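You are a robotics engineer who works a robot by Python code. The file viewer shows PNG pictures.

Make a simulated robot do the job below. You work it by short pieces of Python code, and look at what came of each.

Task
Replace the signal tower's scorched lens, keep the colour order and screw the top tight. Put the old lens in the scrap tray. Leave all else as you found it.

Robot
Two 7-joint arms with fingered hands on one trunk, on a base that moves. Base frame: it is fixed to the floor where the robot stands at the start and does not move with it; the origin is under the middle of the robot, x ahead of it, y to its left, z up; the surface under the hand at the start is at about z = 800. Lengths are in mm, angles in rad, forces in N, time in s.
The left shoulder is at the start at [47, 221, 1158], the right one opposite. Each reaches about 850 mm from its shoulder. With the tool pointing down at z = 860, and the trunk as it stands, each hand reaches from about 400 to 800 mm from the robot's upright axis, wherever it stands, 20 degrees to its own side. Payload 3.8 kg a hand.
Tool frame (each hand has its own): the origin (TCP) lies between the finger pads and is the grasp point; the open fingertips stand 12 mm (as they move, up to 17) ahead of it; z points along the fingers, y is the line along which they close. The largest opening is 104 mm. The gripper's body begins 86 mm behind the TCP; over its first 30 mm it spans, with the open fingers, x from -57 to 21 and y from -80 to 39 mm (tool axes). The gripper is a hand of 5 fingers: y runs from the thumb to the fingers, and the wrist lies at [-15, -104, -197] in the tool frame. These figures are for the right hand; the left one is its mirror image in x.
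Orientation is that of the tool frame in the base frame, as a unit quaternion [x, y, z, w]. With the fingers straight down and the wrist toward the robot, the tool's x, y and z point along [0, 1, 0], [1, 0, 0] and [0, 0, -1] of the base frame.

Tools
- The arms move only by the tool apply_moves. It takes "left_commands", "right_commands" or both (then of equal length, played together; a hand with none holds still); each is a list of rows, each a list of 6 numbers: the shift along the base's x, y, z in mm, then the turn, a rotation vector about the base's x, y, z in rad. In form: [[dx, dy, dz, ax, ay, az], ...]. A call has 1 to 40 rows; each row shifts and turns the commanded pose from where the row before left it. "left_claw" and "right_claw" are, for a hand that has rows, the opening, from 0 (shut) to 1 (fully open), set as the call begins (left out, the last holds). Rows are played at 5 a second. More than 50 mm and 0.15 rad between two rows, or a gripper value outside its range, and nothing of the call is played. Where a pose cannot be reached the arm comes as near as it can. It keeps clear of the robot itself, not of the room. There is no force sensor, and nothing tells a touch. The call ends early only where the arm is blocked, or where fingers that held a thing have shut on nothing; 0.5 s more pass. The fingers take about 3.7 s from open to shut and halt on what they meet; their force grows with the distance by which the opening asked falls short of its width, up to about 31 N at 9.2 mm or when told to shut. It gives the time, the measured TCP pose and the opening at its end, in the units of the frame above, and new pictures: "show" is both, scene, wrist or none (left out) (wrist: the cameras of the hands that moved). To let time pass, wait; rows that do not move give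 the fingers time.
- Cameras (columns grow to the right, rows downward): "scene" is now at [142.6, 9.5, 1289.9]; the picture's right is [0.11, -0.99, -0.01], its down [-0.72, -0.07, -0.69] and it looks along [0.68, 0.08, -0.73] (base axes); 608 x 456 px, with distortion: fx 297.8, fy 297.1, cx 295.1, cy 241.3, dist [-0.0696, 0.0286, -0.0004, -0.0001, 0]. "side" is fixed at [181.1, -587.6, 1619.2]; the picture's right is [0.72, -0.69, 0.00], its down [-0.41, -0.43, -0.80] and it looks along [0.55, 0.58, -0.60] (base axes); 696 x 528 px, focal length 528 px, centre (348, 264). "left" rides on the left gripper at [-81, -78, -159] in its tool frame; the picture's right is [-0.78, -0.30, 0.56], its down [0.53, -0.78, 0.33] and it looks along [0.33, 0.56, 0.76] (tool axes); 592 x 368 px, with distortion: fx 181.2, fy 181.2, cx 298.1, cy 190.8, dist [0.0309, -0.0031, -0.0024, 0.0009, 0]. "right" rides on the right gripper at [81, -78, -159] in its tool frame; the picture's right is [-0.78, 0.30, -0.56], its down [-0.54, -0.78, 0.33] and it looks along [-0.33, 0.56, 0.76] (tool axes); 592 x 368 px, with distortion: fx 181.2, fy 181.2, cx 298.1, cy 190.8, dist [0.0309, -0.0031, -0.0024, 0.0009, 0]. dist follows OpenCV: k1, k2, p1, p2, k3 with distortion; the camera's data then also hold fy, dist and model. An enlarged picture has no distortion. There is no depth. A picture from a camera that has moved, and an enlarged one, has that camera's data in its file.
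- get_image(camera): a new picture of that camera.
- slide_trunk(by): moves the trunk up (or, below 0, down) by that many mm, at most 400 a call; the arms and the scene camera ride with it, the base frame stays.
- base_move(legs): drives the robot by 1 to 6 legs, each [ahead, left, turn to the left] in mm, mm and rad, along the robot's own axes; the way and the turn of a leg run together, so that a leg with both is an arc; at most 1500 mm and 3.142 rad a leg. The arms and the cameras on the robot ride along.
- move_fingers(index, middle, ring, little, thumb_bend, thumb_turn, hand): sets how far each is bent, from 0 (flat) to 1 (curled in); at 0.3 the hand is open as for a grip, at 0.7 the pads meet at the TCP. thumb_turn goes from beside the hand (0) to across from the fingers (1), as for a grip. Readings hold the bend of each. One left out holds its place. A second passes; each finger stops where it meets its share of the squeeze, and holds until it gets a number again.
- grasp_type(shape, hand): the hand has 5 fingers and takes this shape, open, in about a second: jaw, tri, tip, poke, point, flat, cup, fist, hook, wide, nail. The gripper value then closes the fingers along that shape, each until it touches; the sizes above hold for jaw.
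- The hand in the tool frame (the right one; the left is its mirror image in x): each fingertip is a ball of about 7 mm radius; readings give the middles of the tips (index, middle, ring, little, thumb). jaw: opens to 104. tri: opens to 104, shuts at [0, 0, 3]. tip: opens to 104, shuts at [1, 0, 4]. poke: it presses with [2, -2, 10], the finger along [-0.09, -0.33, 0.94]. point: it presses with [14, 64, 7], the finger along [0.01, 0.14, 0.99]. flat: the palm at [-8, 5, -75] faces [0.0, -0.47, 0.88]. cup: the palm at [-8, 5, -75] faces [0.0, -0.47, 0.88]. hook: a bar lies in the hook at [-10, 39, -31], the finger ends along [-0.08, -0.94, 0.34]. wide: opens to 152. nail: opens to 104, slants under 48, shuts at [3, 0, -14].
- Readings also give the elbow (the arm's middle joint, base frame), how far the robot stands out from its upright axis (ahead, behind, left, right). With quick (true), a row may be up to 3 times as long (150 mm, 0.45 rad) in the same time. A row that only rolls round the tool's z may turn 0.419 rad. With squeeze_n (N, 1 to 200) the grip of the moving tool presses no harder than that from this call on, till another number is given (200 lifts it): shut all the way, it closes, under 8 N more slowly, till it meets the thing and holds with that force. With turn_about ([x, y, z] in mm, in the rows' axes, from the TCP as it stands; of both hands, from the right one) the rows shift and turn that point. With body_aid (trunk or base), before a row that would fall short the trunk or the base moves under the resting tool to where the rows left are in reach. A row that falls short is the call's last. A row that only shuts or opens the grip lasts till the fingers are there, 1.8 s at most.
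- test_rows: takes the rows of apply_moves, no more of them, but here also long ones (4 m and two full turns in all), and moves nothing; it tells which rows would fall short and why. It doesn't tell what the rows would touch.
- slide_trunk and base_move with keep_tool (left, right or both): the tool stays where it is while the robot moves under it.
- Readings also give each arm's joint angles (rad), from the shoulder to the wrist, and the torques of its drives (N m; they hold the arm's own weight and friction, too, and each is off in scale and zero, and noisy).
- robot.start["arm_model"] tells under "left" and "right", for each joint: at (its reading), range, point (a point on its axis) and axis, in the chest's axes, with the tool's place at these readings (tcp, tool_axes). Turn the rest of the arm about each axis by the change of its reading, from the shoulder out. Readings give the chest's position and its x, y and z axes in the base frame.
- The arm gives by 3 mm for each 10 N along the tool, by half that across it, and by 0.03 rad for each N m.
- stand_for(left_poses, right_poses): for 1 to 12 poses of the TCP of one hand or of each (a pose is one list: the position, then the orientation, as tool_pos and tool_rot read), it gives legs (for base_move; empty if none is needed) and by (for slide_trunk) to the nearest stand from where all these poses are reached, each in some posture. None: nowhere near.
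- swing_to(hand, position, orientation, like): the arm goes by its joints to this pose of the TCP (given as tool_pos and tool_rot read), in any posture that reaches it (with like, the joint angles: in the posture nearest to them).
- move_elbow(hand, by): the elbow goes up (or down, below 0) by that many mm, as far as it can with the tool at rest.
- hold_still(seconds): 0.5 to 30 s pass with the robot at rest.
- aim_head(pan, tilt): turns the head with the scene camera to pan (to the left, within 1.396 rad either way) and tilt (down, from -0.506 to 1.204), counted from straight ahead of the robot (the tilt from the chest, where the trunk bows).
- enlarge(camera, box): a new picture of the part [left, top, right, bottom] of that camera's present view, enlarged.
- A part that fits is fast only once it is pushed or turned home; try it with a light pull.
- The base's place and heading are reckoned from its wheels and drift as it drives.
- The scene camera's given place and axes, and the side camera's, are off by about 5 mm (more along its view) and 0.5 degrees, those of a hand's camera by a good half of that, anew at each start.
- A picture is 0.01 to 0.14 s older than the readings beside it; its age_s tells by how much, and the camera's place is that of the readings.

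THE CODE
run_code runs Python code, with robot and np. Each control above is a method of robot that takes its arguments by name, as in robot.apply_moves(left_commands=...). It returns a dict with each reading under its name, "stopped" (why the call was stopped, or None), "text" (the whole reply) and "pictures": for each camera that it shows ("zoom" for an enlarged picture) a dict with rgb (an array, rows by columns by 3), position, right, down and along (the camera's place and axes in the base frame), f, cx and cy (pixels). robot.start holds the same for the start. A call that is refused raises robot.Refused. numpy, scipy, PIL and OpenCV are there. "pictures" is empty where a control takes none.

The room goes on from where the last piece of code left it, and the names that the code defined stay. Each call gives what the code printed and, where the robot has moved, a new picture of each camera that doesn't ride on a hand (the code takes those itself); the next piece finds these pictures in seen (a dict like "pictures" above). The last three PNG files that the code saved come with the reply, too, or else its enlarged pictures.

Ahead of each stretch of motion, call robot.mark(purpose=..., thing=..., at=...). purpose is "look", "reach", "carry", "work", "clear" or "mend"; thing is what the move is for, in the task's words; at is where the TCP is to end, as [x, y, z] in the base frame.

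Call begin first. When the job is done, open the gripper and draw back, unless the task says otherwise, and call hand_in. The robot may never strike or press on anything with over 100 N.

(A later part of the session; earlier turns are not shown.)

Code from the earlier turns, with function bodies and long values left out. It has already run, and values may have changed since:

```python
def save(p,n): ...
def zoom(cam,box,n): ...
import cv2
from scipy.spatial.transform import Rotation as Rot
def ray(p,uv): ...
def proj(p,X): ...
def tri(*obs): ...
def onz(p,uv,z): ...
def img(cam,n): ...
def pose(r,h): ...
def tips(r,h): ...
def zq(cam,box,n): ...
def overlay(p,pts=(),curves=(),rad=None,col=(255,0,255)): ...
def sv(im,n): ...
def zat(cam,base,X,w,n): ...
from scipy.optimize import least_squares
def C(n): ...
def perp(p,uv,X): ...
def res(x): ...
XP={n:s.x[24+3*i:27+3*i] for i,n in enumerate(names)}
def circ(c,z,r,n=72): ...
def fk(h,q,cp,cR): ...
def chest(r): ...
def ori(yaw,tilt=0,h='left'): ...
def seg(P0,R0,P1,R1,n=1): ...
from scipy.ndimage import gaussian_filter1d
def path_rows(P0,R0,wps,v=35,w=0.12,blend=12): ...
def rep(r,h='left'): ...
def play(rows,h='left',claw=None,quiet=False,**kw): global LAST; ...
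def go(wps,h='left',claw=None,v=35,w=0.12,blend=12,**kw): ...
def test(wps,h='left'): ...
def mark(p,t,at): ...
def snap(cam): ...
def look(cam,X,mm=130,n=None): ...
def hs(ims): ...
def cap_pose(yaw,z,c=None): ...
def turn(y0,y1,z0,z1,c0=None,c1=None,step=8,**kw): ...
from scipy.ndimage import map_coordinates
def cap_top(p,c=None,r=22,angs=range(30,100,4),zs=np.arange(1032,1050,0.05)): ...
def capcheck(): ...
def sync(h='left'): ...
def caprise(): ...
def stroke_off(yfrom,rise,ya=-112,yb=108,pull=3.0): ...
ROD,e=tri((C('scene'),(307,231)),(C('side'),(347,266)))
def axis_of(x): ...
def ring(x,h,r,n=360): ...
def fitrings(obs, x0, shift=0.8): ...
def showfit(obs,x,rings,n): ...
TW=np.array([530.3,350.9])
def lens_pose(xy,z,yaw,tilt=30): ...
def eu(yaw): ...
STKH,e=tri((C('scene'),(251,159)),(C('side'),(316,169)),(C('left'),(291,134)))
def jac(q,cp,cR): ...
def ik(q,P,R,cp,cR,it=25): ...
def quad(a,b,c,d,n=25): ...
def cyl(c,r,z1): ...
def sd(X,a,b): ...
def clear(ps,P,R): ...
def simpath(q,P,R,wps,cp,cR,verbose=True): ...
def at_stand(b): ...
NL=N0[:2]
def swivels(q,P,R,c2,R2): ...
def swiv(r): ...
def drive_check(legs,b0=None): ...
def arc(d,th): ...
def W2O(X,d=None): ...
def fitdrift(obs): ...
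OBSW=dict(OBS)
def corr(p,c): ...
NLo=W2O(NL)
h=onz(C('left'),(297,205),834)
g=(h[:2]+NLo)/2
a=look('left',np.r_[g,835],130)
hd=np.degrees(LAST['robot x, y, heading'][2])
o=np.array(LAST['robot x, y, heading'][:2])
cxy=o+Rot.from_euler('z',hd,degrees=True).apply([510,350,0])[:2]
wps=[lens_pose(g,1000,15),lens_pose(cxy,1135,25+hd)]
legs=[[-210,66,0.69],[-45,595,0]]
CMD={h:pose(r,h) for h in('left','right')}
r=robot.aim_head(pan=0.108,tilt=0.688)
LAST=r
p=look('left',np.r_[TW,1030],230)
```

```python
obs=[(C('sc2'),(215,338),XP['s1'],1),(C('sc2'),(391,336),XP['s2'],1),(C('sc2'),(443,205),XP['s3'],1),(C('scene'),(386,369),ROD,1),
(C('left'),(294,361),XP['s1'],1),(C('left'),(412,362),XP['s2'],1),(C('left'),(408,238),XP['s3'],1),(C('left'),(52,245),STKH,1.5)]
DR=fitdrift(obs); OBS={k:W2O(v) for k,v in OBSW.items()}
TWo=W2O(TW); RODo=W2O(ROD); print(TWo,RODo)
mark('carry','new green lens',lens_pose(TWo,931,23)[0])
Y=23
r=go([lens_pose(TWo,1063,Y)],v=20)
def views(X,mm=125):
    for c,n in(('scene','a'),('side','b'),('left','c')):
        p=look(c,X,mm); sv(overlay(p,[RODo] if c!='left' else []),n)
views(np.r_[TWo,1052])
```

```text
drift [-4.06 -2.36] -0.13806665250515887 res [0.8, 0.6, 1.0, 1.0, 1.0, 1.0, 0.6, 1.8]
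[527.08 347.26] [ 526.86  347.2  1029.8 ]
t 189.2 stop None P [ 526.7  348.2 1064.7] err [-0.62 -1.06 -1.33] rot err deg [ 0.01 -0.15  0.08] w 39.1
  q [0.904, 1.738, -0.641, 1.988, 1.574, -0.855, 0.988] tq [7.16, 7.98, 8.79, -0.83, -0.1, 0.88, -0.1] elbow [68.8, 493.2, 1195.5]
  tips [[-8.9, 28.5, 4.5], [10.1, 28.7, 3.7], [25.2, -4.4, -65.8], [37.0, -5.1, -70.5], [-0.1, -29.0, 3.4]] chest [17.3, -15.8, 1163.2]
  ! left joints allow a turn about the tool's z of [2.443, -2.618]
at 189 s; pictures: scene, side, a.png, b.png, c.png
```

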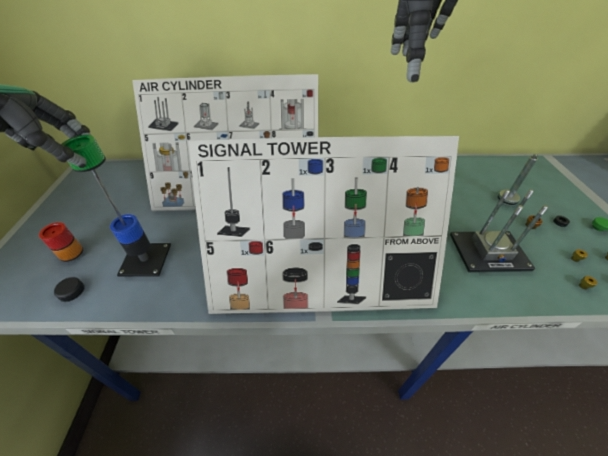

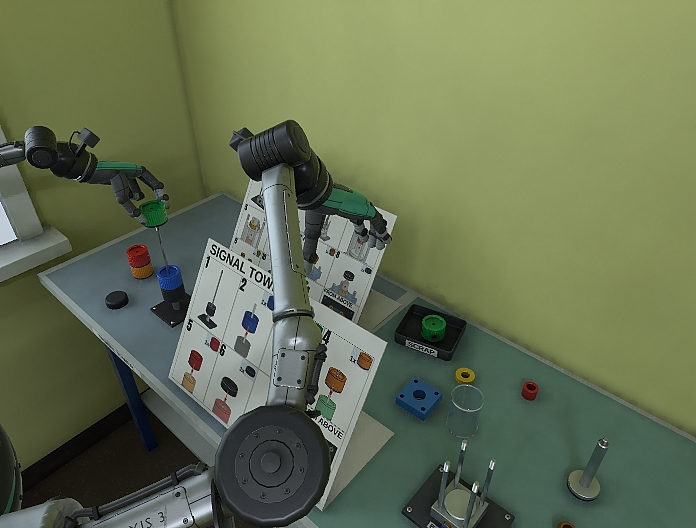

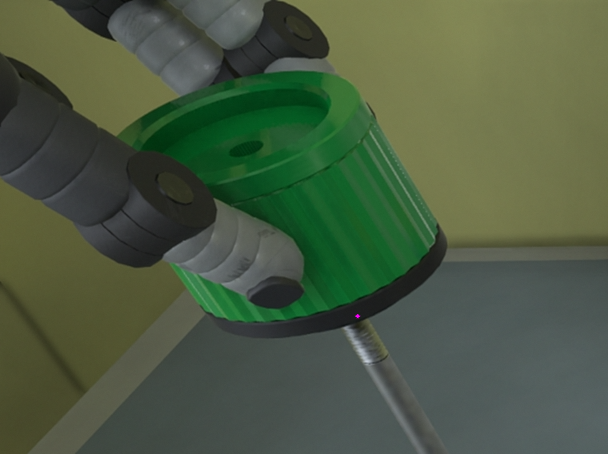

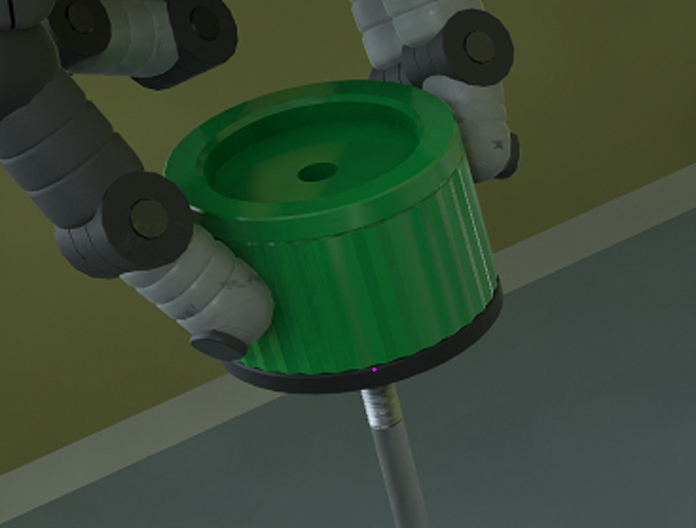

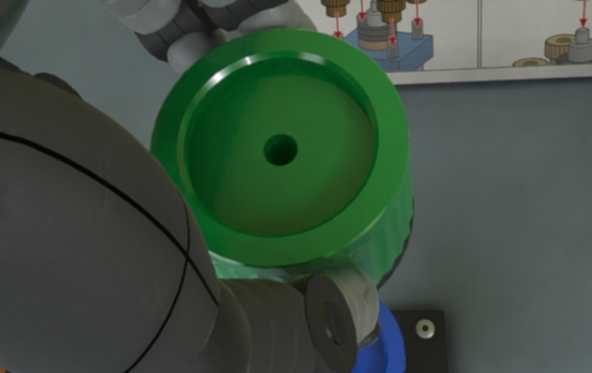

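```python
def edge_search(p,U,Nn,rng=6):
    im=cv2.GaussianBlur(np.asarray(p['rgb']).astype(np.float32),(0,0),0.8); s=np.arange(-rng-2,rng+2.01,0.25); out=[]
    for u,n in zip(U,Nn):
        t=np.array([-n[1],n[0]]); prof=0
        for k in(-1.5,0,1.5):
            X=u+s[:,None]*n+k*t; prof=prof+np.stack([map_coordinates(im[:,:,c],[X[:,1],X[:,0]],order=1,mode='nearest') for c in range(3)],1)/3
        g=np.linalg.norm(gaussian_filter1d(prof,3,axis=0,order=1),axis=1)*4; w=g*np.exp(-(s/rng)**2/2)*(np.abs(s)<=rng); k=np.argmax(w)
        out.append((s[k],g[k],prof[max(k-10,0)],prof[min(k+10,len(s)-1)]))
    return out
def shifted(p,sh):
    q=dict(p); q['position']=p['position']-sh[0]*p['right']-sh[1]*p['down']; return q
def rod_offset(p,z0=995,z1=1017):
    d=RODo-p['position']; l=np.cross([0,0,1],d); l/=np.linalg.norm(l); res=[]
    for sg in(1,-1):
        X=np.array([np.r_[RODo[:2],z]+sg*3*l for z in np.linspace(z0,z1,14)]); U=proj(p,X); D=proj(p,X+sg*l)-U
        T=U[-1]-U[0]; T/=np.linalg.norm(T); N=D-np.outer(D@T,T); sc=np.linalg.norm(N,axis=1); N/=sc[:,None]
        ok=(U[:,1]<p['rgb'].shape[0]-6)
        res.append(np.median([e[0] for e in edge_search(p,U[ok],N[ok],7)])/sc.mean())
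    return (res[0]-res[1])/2,3+(res[0]+res[1])/2,l
def arcpts(p,x,h,r,a0,a1,step=5):
    d=p['position']-x[:3]; az=np.arctan2(d[1],d[0]); t=az+np.radians(np.arange(a0,a1+.1,step))
    return np.stack([r*np.cos(t),r*np.sin(t),np.full(len(t),h)],1),np.stack([-np.sin(t),np.cos(t),0*t],1)
def autofit(specs,x0,name=None,free=(),rngs=(8,5,3),tilt_prior=5):
    x=np.r_[x0,np.zeros(2*len(specs))].astype(float)
    W=lambda x,L:x[:3]+axis_of(x).apply(L)
    for rng in rngs:
        M=[]
        for i,(p,arcs) in enumerate(specs):
            q=shifted(p,x[5+2*i:7+2*i])
            for h,r,a0,a1 in arcs:
                L,T=arcpts(p,x,h,r,a0,a1,5 if r>10 else 20); U=proj(q,W(x,L)); D=proj(q,W(x,L+T*.1))-U; N=np.stack([-D[:,1],D[:,0]],1); N/=np.linalg.norm(N,axis=1)[:,None]
                E=edge_search(p,U,N,rng); ok=np.array([e[1]>2.0 for e in E])&(U[:,1]>5)&(U[:,1]<p['rgb'].shape[0]-5); V=U+N*np.array([e[0] for e in E])[:,None]
                if ok.any(): M.append((i,L[ok],V[ok],N[ok]))
        def f(x):
            out=[]
            for i,L,V,N in M: out+=list(((proj(shifted(specs[i][0],x[5+2*i:7+2*i]),W(x,L))-V)*N).sum(1)/0.7)
            for i in range(len(specs)): out+=list(x[5+2*i:7+2*i]/(3 if i in free else 0.0005))
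            return np.r_[out,np.degrees(x[3:5])/tilt_prior]
        s=least_squares(f,x,loss='soft_l1',x_scale=[1,1,1,.03,.03]+[1]*(2*len(specs))); x=s.x
    print('top',x[:3],'axis',axis_of(x).apply([0,0,1]).round(3).tolist(),'shifts',x[5:],'med px',round(float(np.median(np.abs(s.fun))),2))
    if name:
        ims=[]
        for i,(p,arcs) in enumerate(specs):
            q=shifted(p,x[5+2*i:7+2*i]); im=overlay(q,[],[W(x,arcpts(p,x,*a)[0]) for a in arcs])
            for j,L,V,N in M:
                if j==i:
                    for v in V: cv2.circle(im,tuple(np.round(v*16).astype(int)),16,(255,0,255),-1,cv2.LINE_AA,4)
            ims.append(im)
        sv(hs(ims),name)
    return x
def anchored(c):
    p=C(c); o,rad,l=rod_offset(p); q=dict(p); q['position']=p['position']-o*l; o2,rad,l=rod_offset(q); q['position']=q['position']-o2*l; print(c,'rod offset',round(o+o2,2),'radius',round(rad,2)); return q
ps,pd=anchored('scene'),anchored('side'); pl=C('left')
print('hole',tri((ps,(246,149)),(pd,(317,172))),tri((ps,(246,149)),(pd,(317,172)),(pl,(280,150))))
h0=tri((ps,(246,149)),(pd,(317,172)))[0]
specs=[(ps,[(0,25,85,140),(0,25,215,240),(-36,25,-60,95),(-4.8,3.5,0,359)]),(pd,[(0,25,90,130),(0,25,165,270),(-36,25,-55,95),(-4.8,3.5,0,359)]),(pl,[(0,25,80,260),(-4.8,3.5,0,359),(-36,25,55,80)])]
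x=autofit(specs,np.r_[h0+[0,0,4.8],0,0],'a',free=(2,))
print('bottom hole minus rod tip',x[:3]+axis_of(x).apply([0,0,-40])-RODo)
```

```text
scene rod offset 1.19 radius 2.9
side rod offset 0.22 radius 2.96
hole (array([ 525.82,  346.94, 1072.06]), [0.2, 0.2]) (array([ 526.65,  348.44, 1071.25]), [0.5, 0.4, 0.3])
top [ 526.21  347.76 1076.7 ] axis [-0.001, 0.05, 0.999] shifts [-0.   -0.    0.    0.   -1.2   0.16] med px 1.15
bottom hole minus rod tip [-0.59 -1.44  6.95]
at 189 s; pictures: a.png
```

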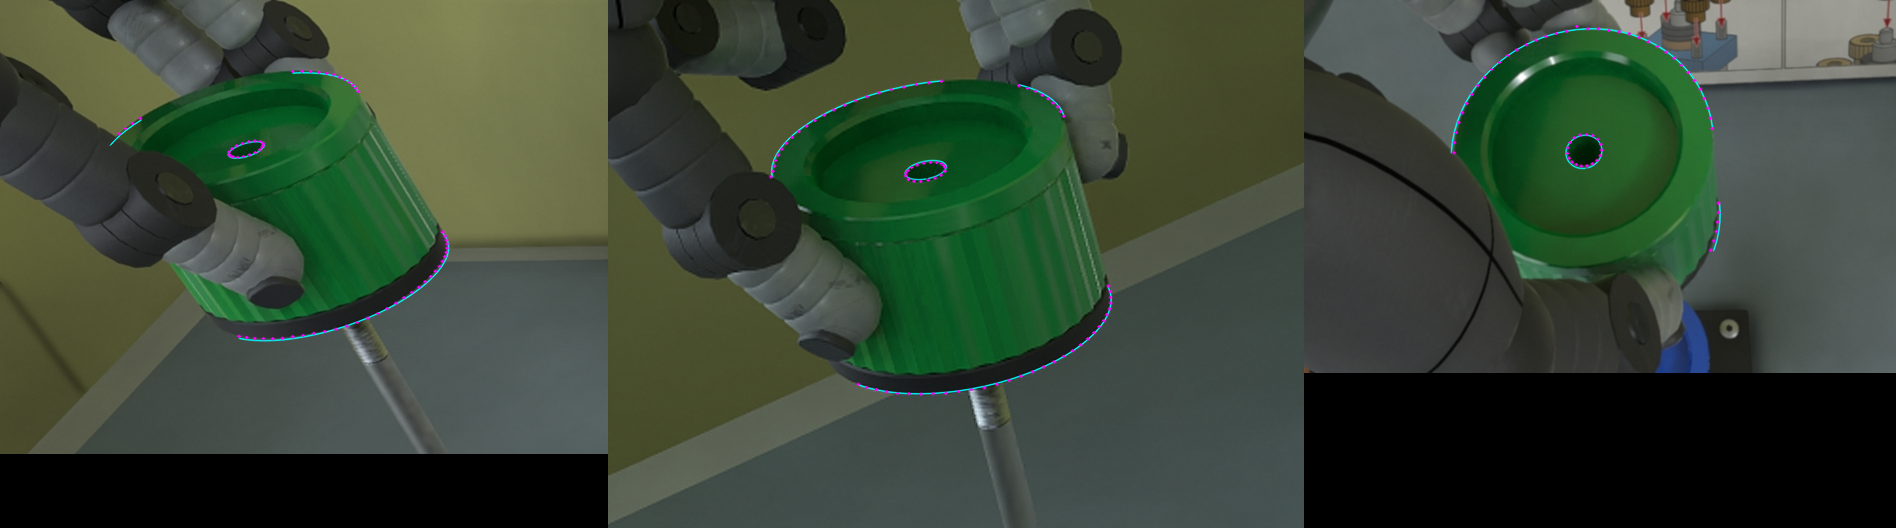

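```python
DIM0=dict(top=(0,25.),bot=(-36,24.8),hole=(-4.8,3.5),inn=(0,18.5),mid=(-36,24.8),bot2=(-72,24.8),ctop=(0,22.),cbot=(-18,24.9),cmid=(-3,25.))
def autofit2(specs,x0,name=None,rngs=(8,5,3,3),dimsd=0.5,tilt_prior=5,dims=None):
    D0=dict(DIM0); D0.update(dims or {})
    keys=sorted({a[0] for _,arcs,_ in specs for a in arcs}); ns=len(specs)
    x=np.r_[x0,np.zeros(2*ns),np.zeros(2*len(keys))].astype(float)
    W=lambda x,L:x[:3]+axis_of(x).apply(L)
    def loc(x,k,t):
        j=5+2*ns+2*keys.index(k); h,r=np.array(D0[k])+x[j:j+2]; return np.stack([r*np.cos(t),r*np.sin(t),np.full(len(t),h)],1)
    def cam(x,i):
        p=specs[i][0]; d=x[:3]-p['position']; d/=np.linalg.norm(d); l=np.cross([0,0,1],d); l/=np.linalg.norm(l); q=dict(p); q['position']=p['position']-x[5+2*i]*l-x[6+2*i]*np.cross(d,l); return q
    for rng in rngs:
        M=[]
        for i,(p,arcs,_) in enumerate(specs):
            q=cam(x,i); d=p['position']-x[:3]; az=np.arctan2(d[1],d[0])
            for k,a0,a1 in arcs:
                t=az+np.radians(np.arange(a0,a1+.1,20 if k=='hole' else 5)); U=proj(q,W(x,loc(x,k,t))); D=proj(q,W(x,loc(x,k,t+.01)))-U; N=np.stack([-D[:,1],D[:,0]],1); N/=np.linalg.norm(N,axis=1)[:,None]
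                E=edge_search(p,U,N,rng); ok=np.array([e[1]>1.5 for e in E])&(U[:,1]>5)&(U[:,1]<p['rgb'].shape[0]-5); V=U+N*np.array([e[0] for e in E])[:,None]
                if ok.any(): M.append((i,k,t[ok],V[ok],N[ok]))
        def f(x):
            out=[]
            for i,k,t,V,N in M: out+=list(((proj(cam(x,i),W(x,loc(x,k,t)))-V)*N).sum(1)/0.7)
            out=np.array(out); out=np.sign(out)*np.sqrt(2*(np.sqrt(1+out**2)-1)); pr=[]
            for i in range(ns): pr+=list(x[5+2*i:7+2*i]/np.array(specs[i][2]))
            for n,k in enumerate(keys): pr+=list(x[5+2*ns+2*n:7+2*ns+2*n]/np.array([0.01 if k in('top','ctop') else dimsd,dimsd]))
            return np.r_[out,pr,np.degrees(x[3:5])/tilt_prior]
        s=least_squares(f,x,x_scale='jac'); x=s.x
    print('top',x[:3],'axis',axis_of(x).apply([0,0,1]).round(3).tolist(),'shifts',x[5:5+2*ns],'dims',{k:(np.array(D0[k])+x[5+2*ns+2*n:7+2*ns+2*n]).round(2).tolist() for n,k in enumerate(keys)},'med',round(float(np.median(np.abs(s.fun))),2))
    if name:
        ims=[]
        for i in range(ns):
            im=overlay(cam(x,i),[],[W(x,loc(x,k,t)) for j,k,t,V,N in M if j==i])
            for j,k,t,V,N in M:
                if j==i:
                    for v in V: cv2.circle(im,tuple(np.round(v*16).astype(int)),16,(255,0,255),-1,cv2.LINE_AA,4)
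            ims.append(im)
        sv(hs(ims),name)
    return x
specs=[(ps,[('top',95,140),('top',215,240),('bot',-85,80),('hole',0,359)],(.02,1)),(pd,[('top',95,135),('top',160,265),('bot',-65,85),('hole',0,359)],(.02,.02)),(pl,[('top',80,260),('hole',0,359),('bot',35,55)],(1,1))]
x=autofit2(specs,np.r_[h0+[0,0,4.8],0,0],'a')
print('bottom hole minus rod tip',x[:3]+axis_of(x).apply([0,0,-40])-RODo)
print('upright reference:')
xr=autofit2([(C('b'),[('top',95,265),('bot',-85,85),('hole',0,359)],(.02,.02)),(C('c'),[('top',95,265),('bot',-85,85),('hole',0,359)],(1,1))],np.r_[NL,839.3,0,0],'b',rngs=(5,3,3))
```

```text
top [ 525.86  347.29 1076.63] axis [-0.019, 0.033, 0.999] shifts [-0.    0.47  0.01  0.    1.28  0.72] dims {'bot': [-35.8, 24.77], 'hole': [-4.85, 3.33], 'top': [-0.0, 24.57]} med 0.34
bottom hole minus rod tip [-0.24 -1.23  6.86]
upright reference:
top [ 910.88 -449.04  838.09] axis [-0.033, 0.025, 0.999] shifts [-0.   -0.    0.81  0.82] dims {'bot': [-37.08, 23.84], 'hole': [-3.9, 3.15], 'top': [0.0, 25.07]} med 0.5
at 189 s; pictures: a.png, b.png
```

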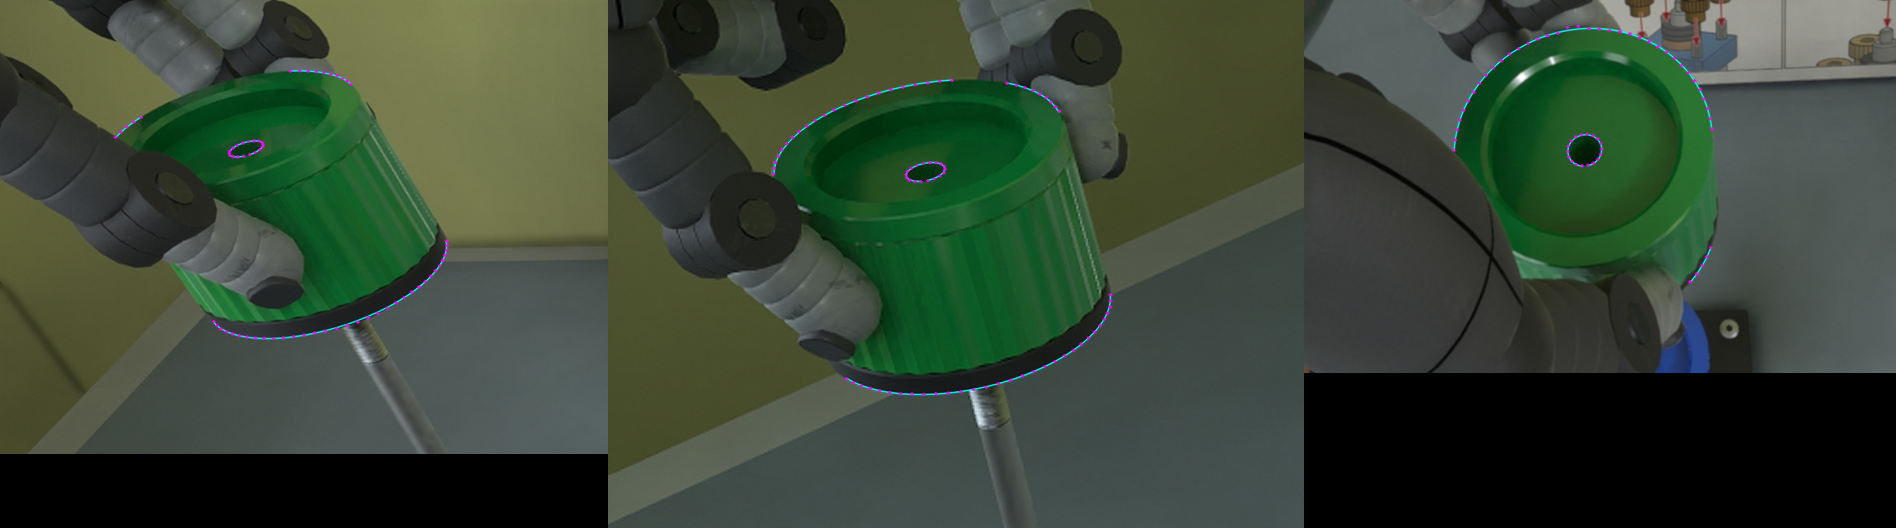

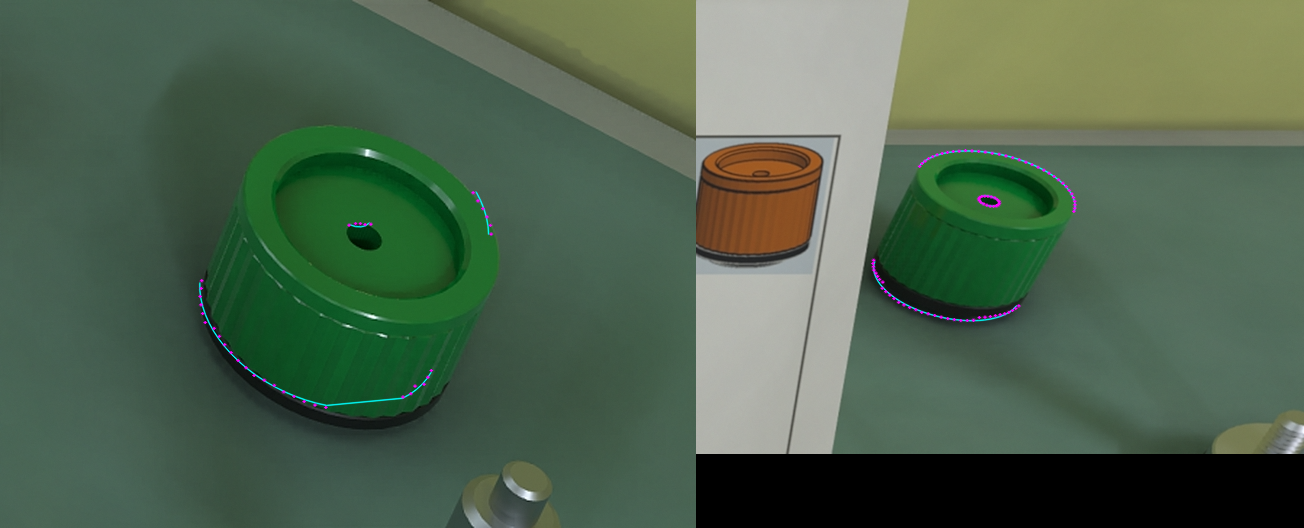

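```python
DIM0.update(top=(0,24.57),bot=(-35.8,24.77),hole=(-4.85,3.33),bot2=(-71.8,24.77))
def align(x,hb,gap,rot=True,extra=(0,0)):
    ax=axis_of(x).apply([0,0,1]); B=x[:3]+hb*ax; D=Rot.from_rotvec(np.cross(ax,[0,0,1])) if rot else Rot.identity()
    P,R=CMD['left']; return RODo+np.r_[extra,gap]+D.apply(P-B),D*R
r=go([align(x,-40,2.2)],v=5)
def measure_lens(ztop,name='a',zc=1052):
    for c in('scene','side','left'): look(c,np.r_[TWo,zc],125)
    ps,pd=anchored('scene'),anchored('side'); pl=C('left')
    specs=[(ps,[('top',95,140),('top',215,240),('bot',-85,80),('hole',0,359)],(.02,1)),(pd,[('top',95,135),('top',160,265),('bot',-65,85),('hole',0,359)],(.02,.02)),(pl,[('top',80,260),('hole',0,359),('bot',35,55)],(1,1))]
    x=autofit2(specs,np.r_[RODo[:2],ztop,0,0],name,rngs=(10,7,5,3,3),dimsd=.1)
    print('bottom hole minus rod tip',x[:3]+axis_of(x).apply([0,0,-40])-RODo); return x
x=measure_lens(1072)
```

```text
t 190.0 stop None P [ 526.7  350.1 1061.6] err [-1.42  0.58  0.15] rot err deg [0.06 0.04 0.2 ] w 39.1
  q [0.895, 1.707, -0.616, 1.983, 1.529, -0.911, 0.997] tq [7.34, 8.84, 8.61, -0.38, -0.23, 1.0, -0.03] elbow [76.1, 495.3, 1194.3]
  tips [[-8.9, 28.5, 4.5], [10.1, 28.7, 3.7], [25.2, -4.4, -65.8], [37.0, -5.1, -70.5], [-0.1, -29.0, 3.4]] chest [17.4, -15.8, 1163.2]
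  ! left joints allow a turn about the tool's z of [2.443, -2.618]
scene rod offset 1.37 radius 2.89
side rod offset 0.22 radius 2.96
top [ 527.66  348.08 1072.83] axis [0.001, -0.001, 1.0] shifts [-0.01  0.49  0.01  0.    2.19  0.29] dims {'bot': [-35.79, 24.78], 'hole': [-4.86, 3.34], 'top': [-0.0, 24.53]} med 0.35
bottom hole minus rod tip [0.74 0.92 3.03]
at 190 s; pictures: scene, side, a.png
```

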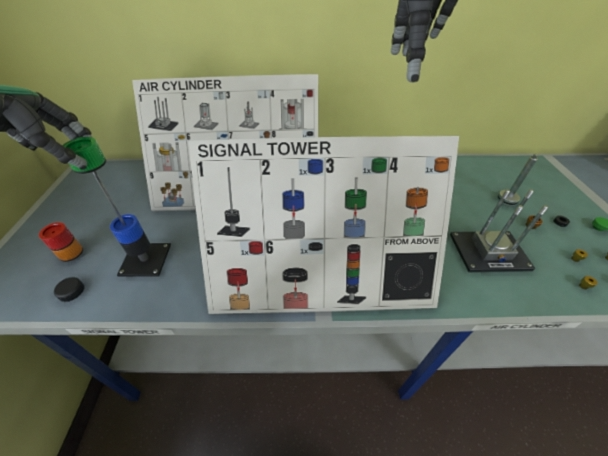

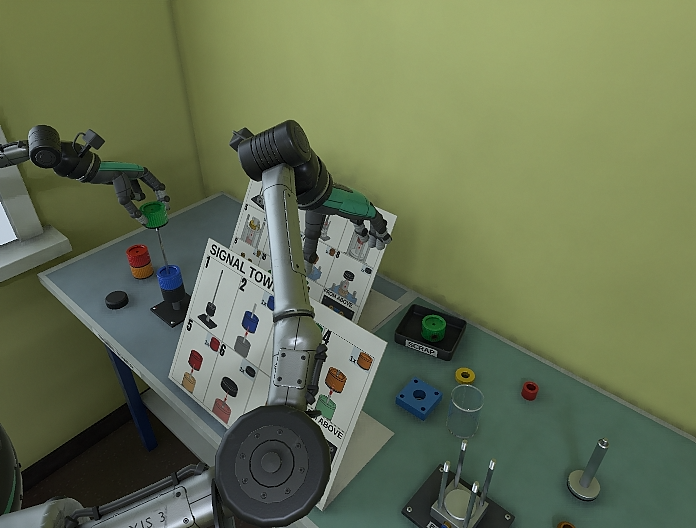

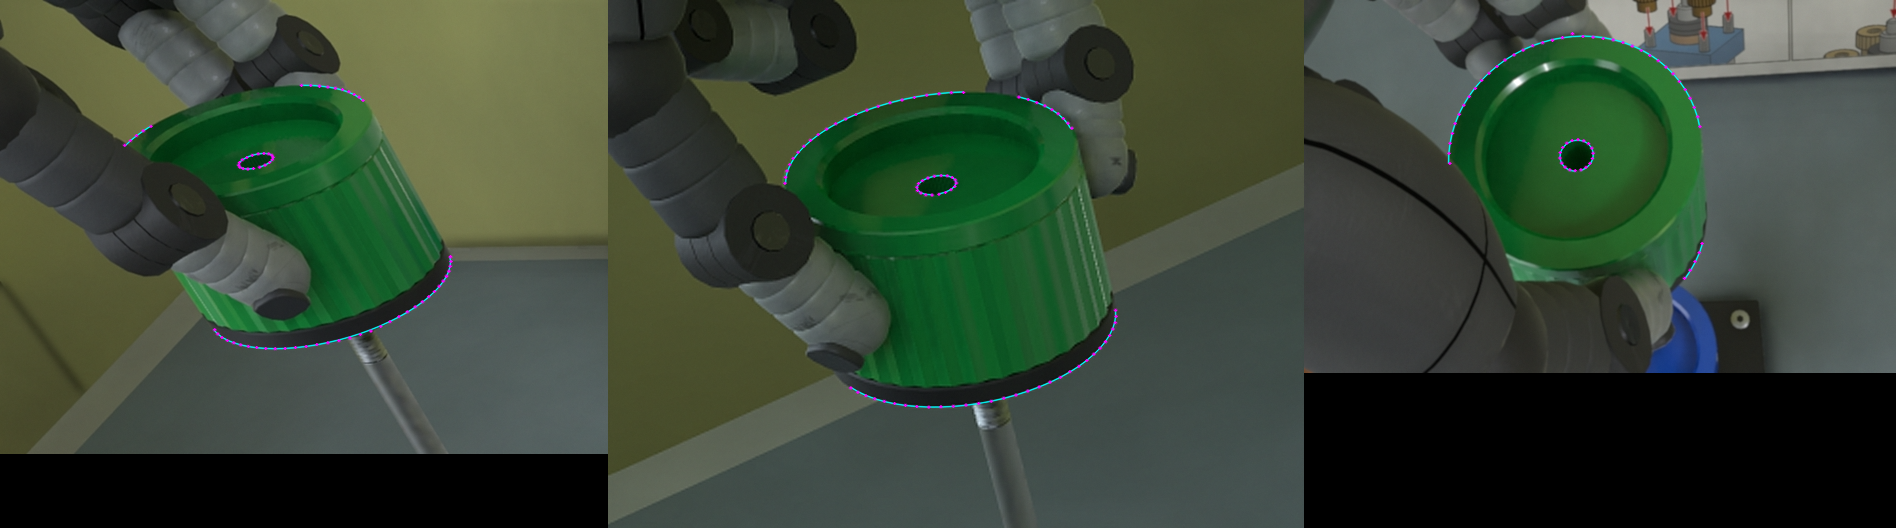

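```python
r=play([[-0.65,-0.75,-1.5,0,0,0],[0,0,-2,0,0,0],[0,0,-2,0,0,0],[0,0,-2,0,0,0],[0,0,-2,0,0,0]])
x=measure_lens(1063.5,zc=1045)
```

```text
t 191.3 stop None P [ 527.3  348.5 1050.9] err [-0.17 -0.27 -1.05] rot err deg [0.06 0.04 0.2 ] w 39.1
  q [0.881, 1.716, -0.637, 1.997, 1.513, -0.876, 1.011] tq [7.02, 8.62, 8.37, 0.13, 0.04, 0.97, -0.02] elbow [73.7, 493.9, 1190.3]
  tips [[-8.9, 28.5, 4.5], [10.5, 28.7, 4.0], [25.2, -4.4, -65.8], [37.0, -5.1, -70.5], [-0.1, -29.0, 3.4]] chest [17.4, -15.6, 1163.2]
  ! left joints allow a turn about the tool's z of [2.618, -2.618]
scene rod offset 1.06 radius 2.74
side rod offset 0.24 radius 2.95
top [ 527.21  346.7  1063.03] axis [0.009, -0.018, 1.0] shifts [-0.01  0.67  0.01  0.    1.46  0.63] dims {'bot': [-35.76, 24.83], 'hole': [-4.88, 3.34], 'top': [-0.0, 24.59]} med 0.34
bottom hole minus rod tip [ 0.    0.23 -6.76]
at 191 s; pictures: scene, side, a.png
```

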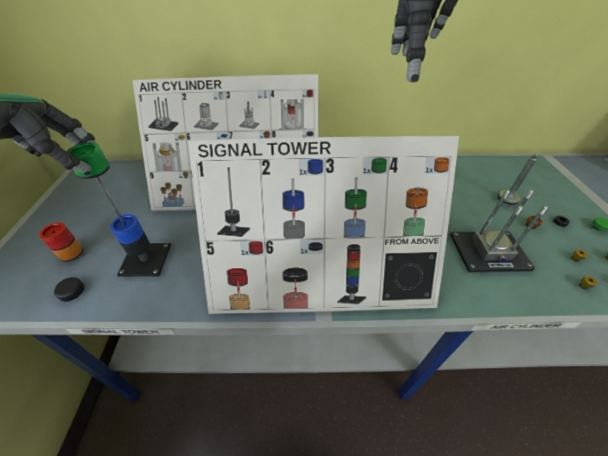

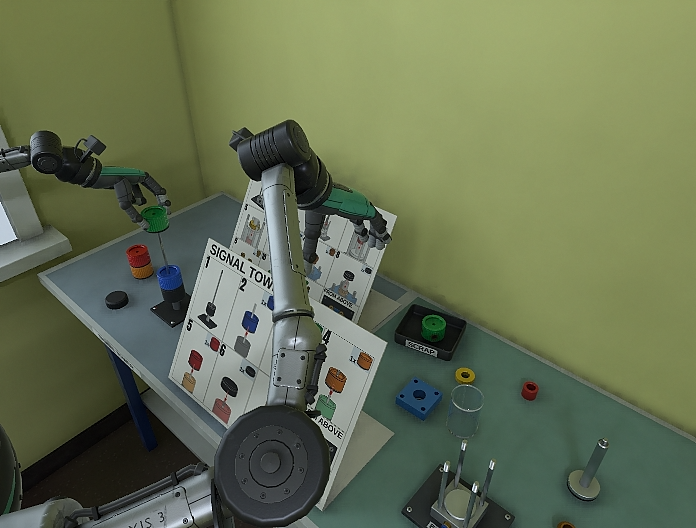

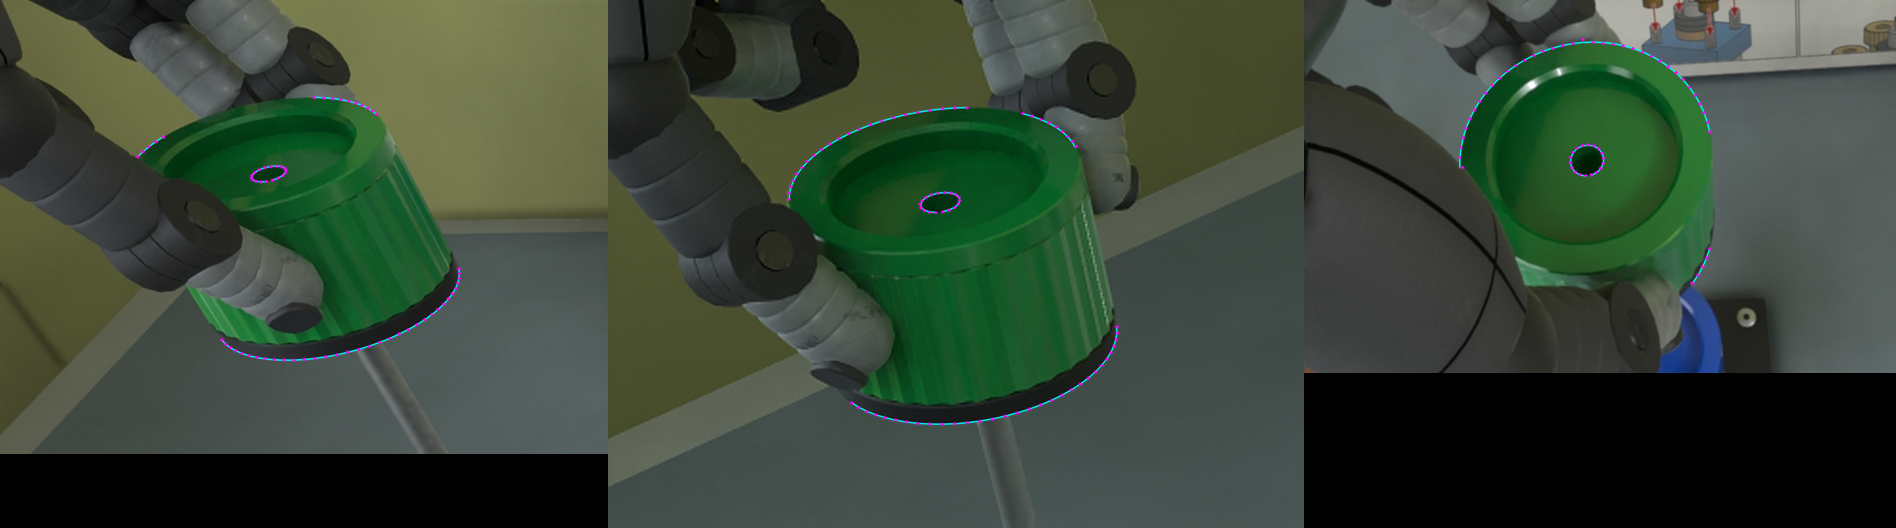

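```python
P,R=CMD['left']
r=go([(P+[0,0,-108],R)],v=11,quiet=True)
assert not r['stopped']
mark('work','new green lens',P+[0,0,-118.5])
r=go([(P+[0,0,-118.5],R)],v=4)
for c,n in(('scene','a'),('side','b'),('left','c')):
    p=look(c,np.r_[TWo,925],170); sv(overlay(p,[],[circ(TWo,946.5,24.6)]),n)
```

```text
t 195.2 stop None P [527.9 349.3 933.8] err [0.43 0.53 0.35] rot err deg [ 0.19 -0.17  0.26] w 38.7
  q [0.733, 1.686, -0.829, 1.997, 1.262, -0.579, 1.145] tq [6.33, 8.8, 7.19, 1.23, 0.17, 0.42, -0.13] elbow [82.5, 493.7, 1180.3]
  tips [[-9.9, 27.2, 4.5], [9.5, 28.0, 3.3], [25.2, -4.4, -65.8], [37.0, -5.1, -70.5], [-0.1, -29.0, 3.4]] chest [17.1, -15.8, 1163.3]
  ! left joints allow a turn about the tool's z of [0.175, -2.443]
at 195 s; pictures: scene, side, a.png, b.png, c.png
```

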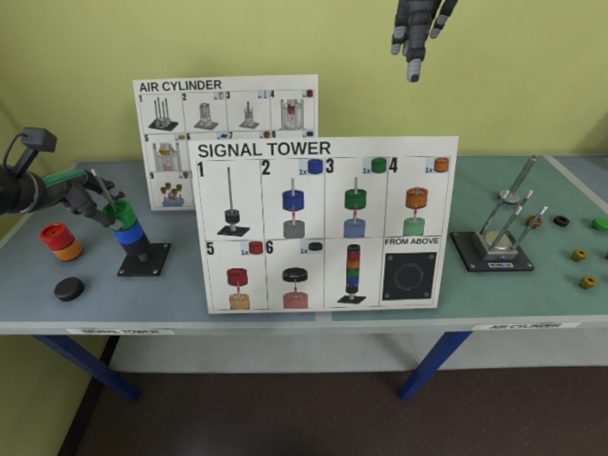

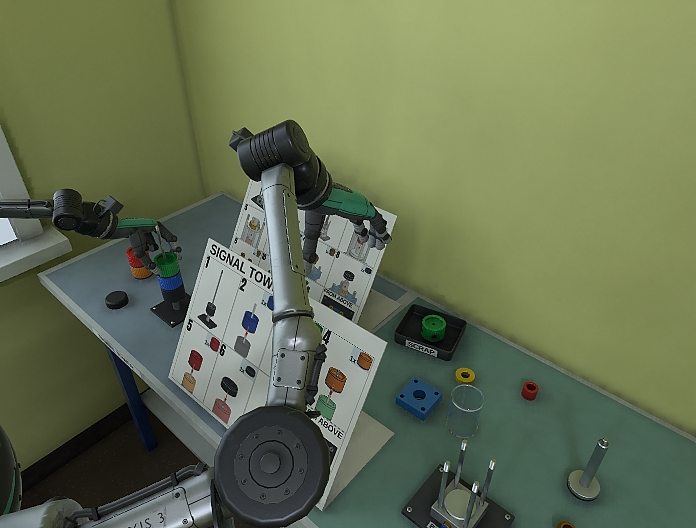

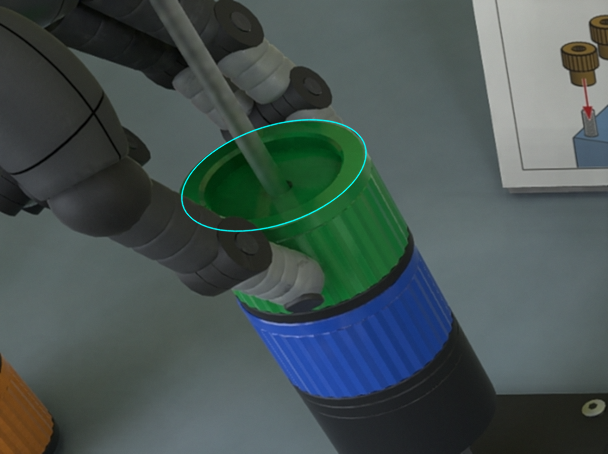

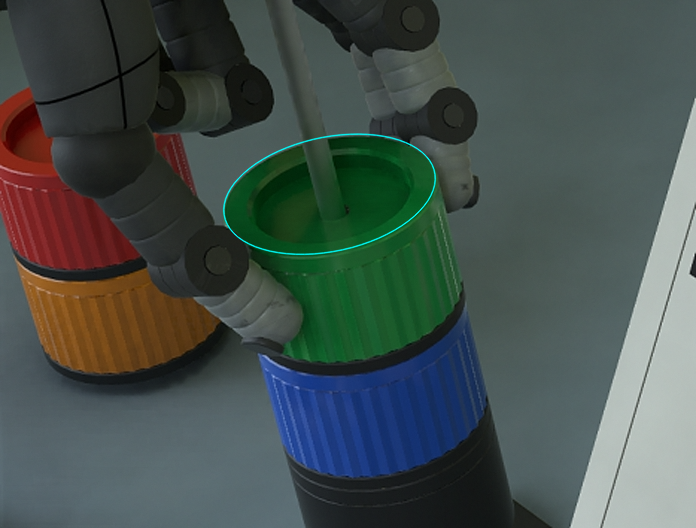

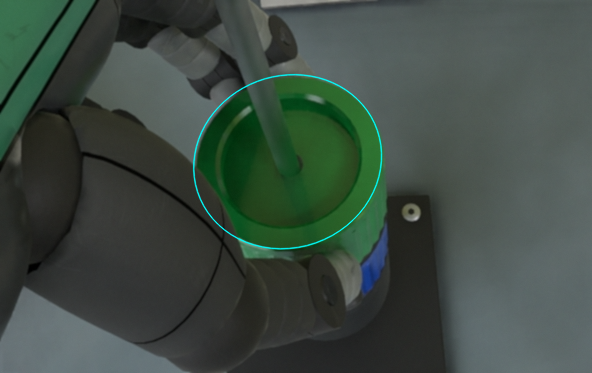

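```python
STo=W2O(STKH[:2])
mark('clear','new green lens',lens_pose(TWo+75*eu(Y),934,Y)[0])
r=play([[0]*6],claw=0.78)
mark('reach','orange and red lenses',lens_pose(STo,824,Y)[0])
r=go([lens_pose(TWo+75*eu(Y),934,Y),lens_pose(STo,922,Y),lens_pose(STo,824,Y)],v=24,blend=14)
for c,n in(('scene','a'),('side','b'),('left','c')):
    p=look(c,np.r_[STo,840],170); sv(overlay(p,tips(LAST,'left')[[0,1,4]],[circ(STo,875,24.6)]),n)
```

```text
t 196.9 stop None P [525.4 348.4 932.8] err [-2.07 -0.37 -0.65] rot err deg [0.05 0.02 0.14] w 81.6
  q [0.731, 1.686, -0.829, 1.997, 1.26, -0.579, 1.147] tq [7.46, 9.76, 8.05, 0.25, -0.18, 0.79, -0.05] elbow [82.5, 493.7, 1180.3]
  tips [[-8.8, 47.1, 3.2], [8.5, 47.3, 4.3], [25.2, -6.6, -57.3], [36.9, -8.2, -63.6], [0.1, -49.2, 2.9]] chest [17.3, -15.8, 1163.2]
  ! left joints allow a turn about the tool's z of [0.175, -2.443]
t 200.1 stop None P [529.7 527.3 826.8] err [-1.76  0.39 -0.23] rot err deg [-0.14  0.09  0.11] w 81.8
  q [0.801, 1.517, -1.14, 1.286, 2.393, -0.452, -0.201] tq [7.46, 12.13, 7.28, -0.1, 0.25, 0.64, -0.01] elbow [109.8, 492.0, 1132.5]
  tips [[-8.8, 47.1, 3.2], [8.5, 47.3, 4.3], [25.3, -7.1, -55.8], [36.1, -7.8, -62.2], [0.1, -49.2, 2.9]] chest [17.3, -15.8, 1163.2]
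  ! left joints allow a turn about the tool's z of [0.0, 0.0]
at 200 s; pictures: scene, side, a.png, b.png, c.png
```

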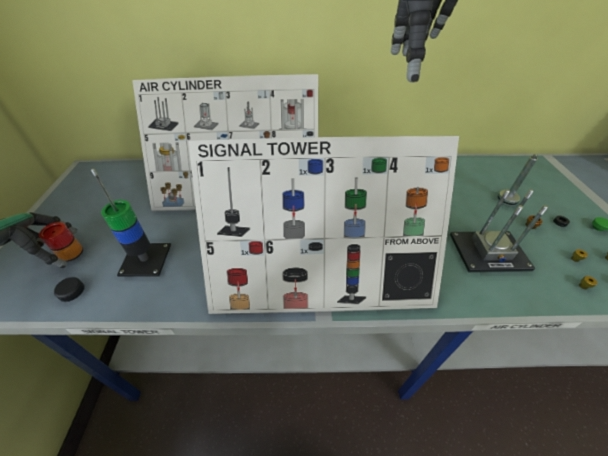

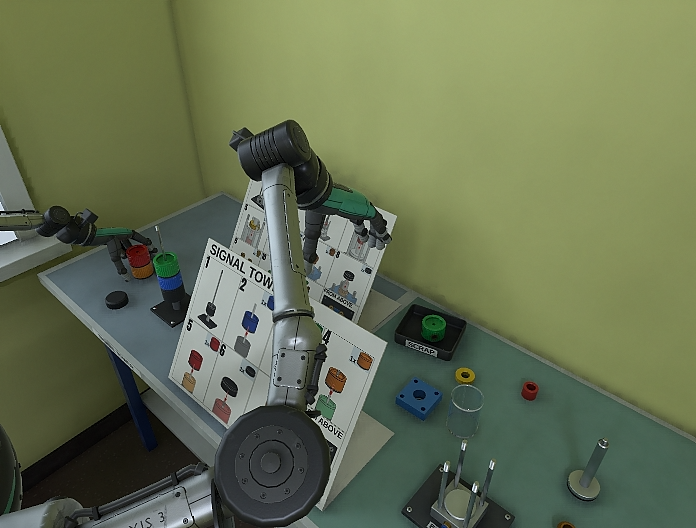

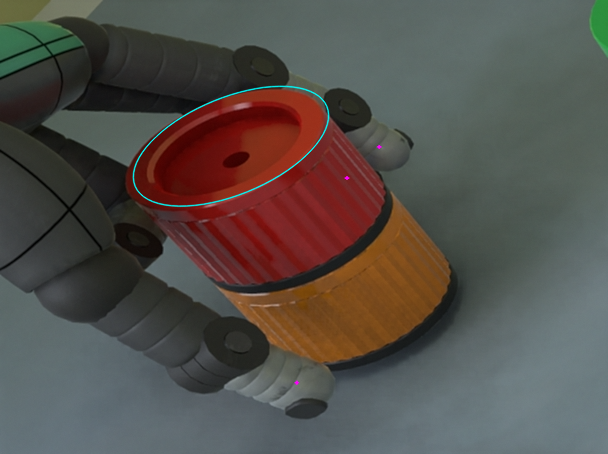

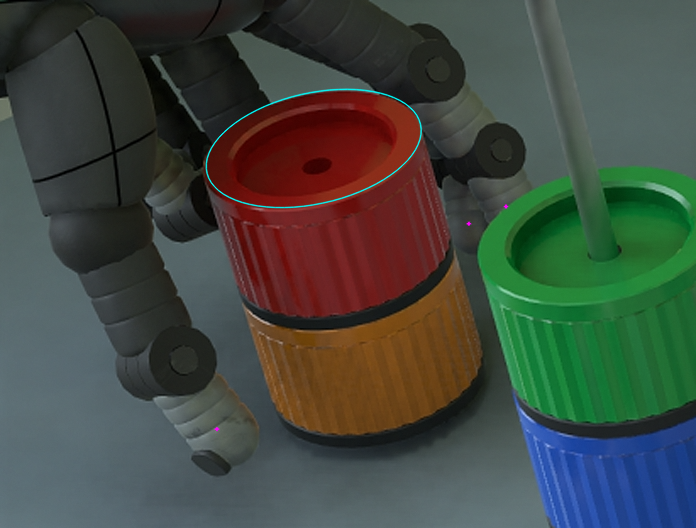

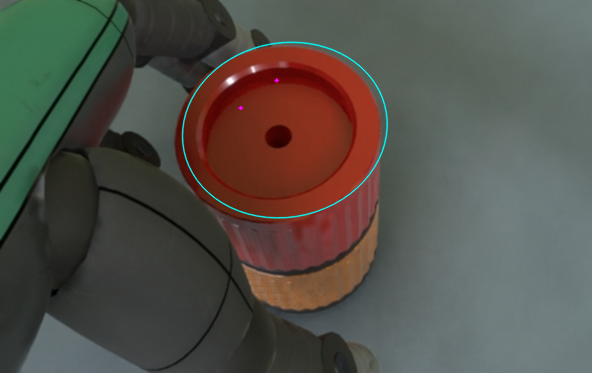

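```python
d=2.0*eu(Y)
r=play([[float(d[0]),float(d[1]),0,0,0,0]]+[[0]*6]*9,claw=0.0,squeeze_n=22)
if r['left_grip_width']>44: r=play([[0]*6]*2,claw=0.0)
assert 30<LAST['left_grip_width']<45
mark('carry','orange and red lenses',lens_pose(TWo,968,Y)[0])
r=go([lens_pose(STo+d,960,Y),lens_pose(TWo+[2,95],1078,Y),lens_pose(TWo,1078,Y),lens_pose(TWo,1063,Y)],v=24,blend=14)
views(np.r_[TWo,1068],170)
```

```text
t 202.6 stop None P [529.2 528.4 824.1] err [-1.48 -0.35 -2.93] rot err deg [-0.14  0.09  0.11] w 37.0
  q [0.799, 1.513, -1.138, 1.276, 2.4, -0.456, -0.209] tq [7.92, 11.72, 7.68, -0.41, 0.38, 0.54, -0.07] elbow [109.8, 492.2, 1131.2]
  tips [[-8.3, 25.2, 3.9], [8.7, 24.9, 3.8], [24.9, -6.9, -62.5], [36.3, -7.4, -67.4], [-0.2, -32.5, 3.8]] chest [17.3, -15.8, 1163.2]
  ! left joints allow a turn about the tool's z of [0.0, 0.0]
t 206.8 stop None P [ 526.   348.8 1063.5] err [-1.32 -0.46 -2.53] rot err deg [-0.14  0.09  0.11] w 37.0
  q [0.941, 1.728, -0.668, 1.988, 1.569, -0.871, 0.988] tq [7.22, 7.87, 8.85, -0.85, -0.08, 1.09, -0.13] elbow [67.9, 496.3, 1194.4]
  tips [[-8.3, 25.2, 3.9], [8.7, 24.9, 3.8], [25.1, -5.0, -66.5], [37.0, -6.3, -70.9], [-0.2, -32.5, 3.8]] chest [17.5, -15.7, 1162.7]
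  ! left joints allow a turn about the tool's z of [2.618, -2.618]
at 207 s; pictures: scene, side, a.png, b.png, c.png
```

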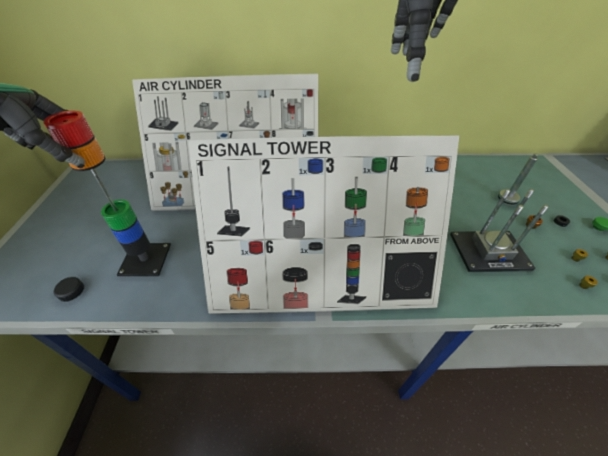

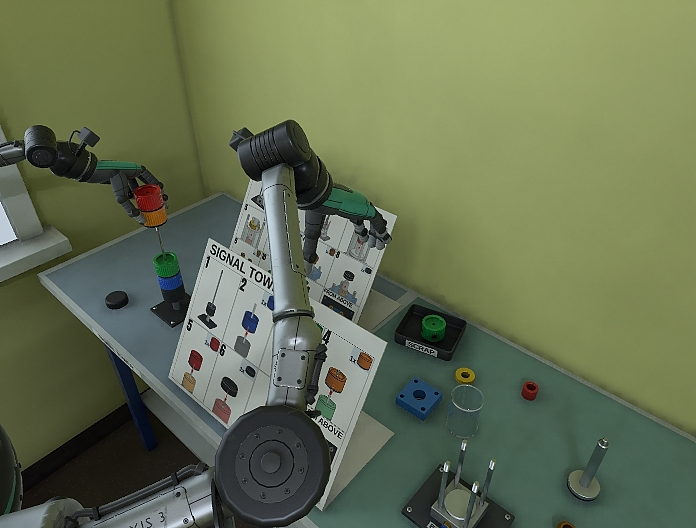

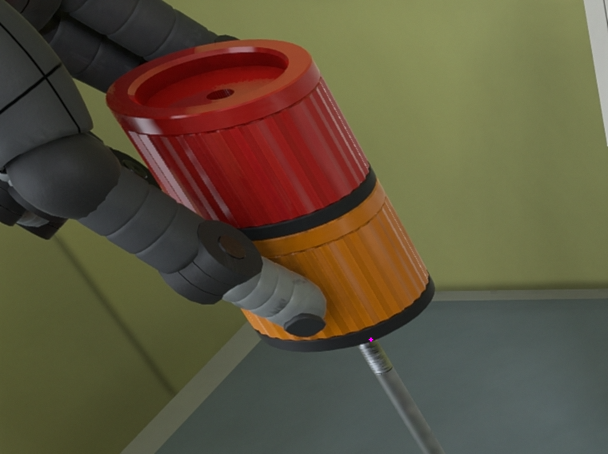

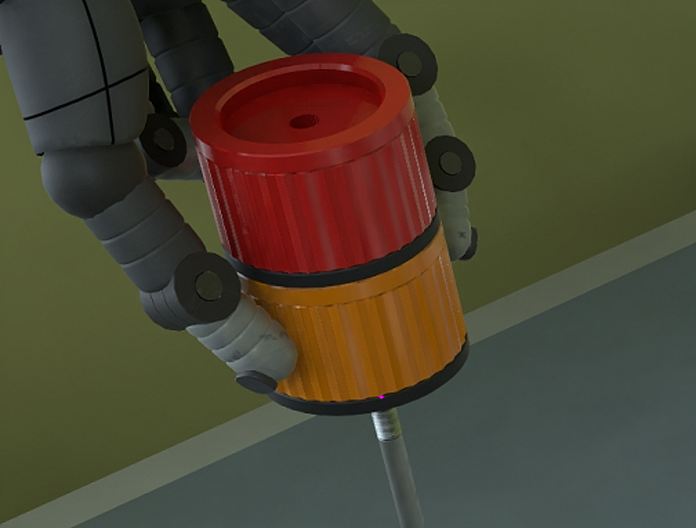

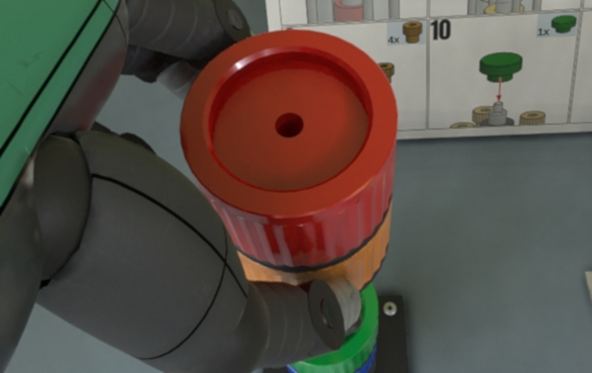

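```python
def measure_stack(x0,name='a',zc=1068,new=True):
    if new:
        for c in('scene','side','left'): look(c,np.r_[TWo,zc],170)
    ps,pd=anchored('scene'),anchored('side'); pl=C('left')
    specs=[(ps,[('top',95,265),('bot2',-70,80),('hole',0,359)],(.02,1)),(pd,[('top',95,265),('bot2',-55,85),('hole',0,359)],(.02,.02)),(pl,[('top',80,270),('hole',0,359)],(1,1))]
    x=autofit2(specs,x0,name,rngs=(8,6,4,3,3),dimsd=.15)
    print('bottom hole minus rod tip',x[:3]+axis_of(x).apply([0,0,-76])-RODo); return x
h0,e=tri((anchored('scene'),(220,95)),(C('side'),(304,121)),(C('left'),(289,125))); print(h0,e)
x=measure_stack(np.r_[h0+[0,0,4.85],0,0],new=False)
```

```text
scene rod offset 0.65 radius 2.29
[ 523.94  344.62 1109.87] [0.4, 0.4, 0.5]
scene rod offset 0.65 radius 2.29
side rod offset 0.31 radius 2.94
top [ 524.97  345.28 1114.11] axis [0.001, -0.009, 1.0] shifts [-0.    0.89  0.01  0.   -0.09 -1.21] dims {'bot2': [-72.08, 24.94], 'hole': [-4.89, 3.31], 'top': [0.0, 24.65]} med 0.34
bottom hole minus rod tip [-1.95 -1.21  8.32]
at 207 s; pictures: a.png
```

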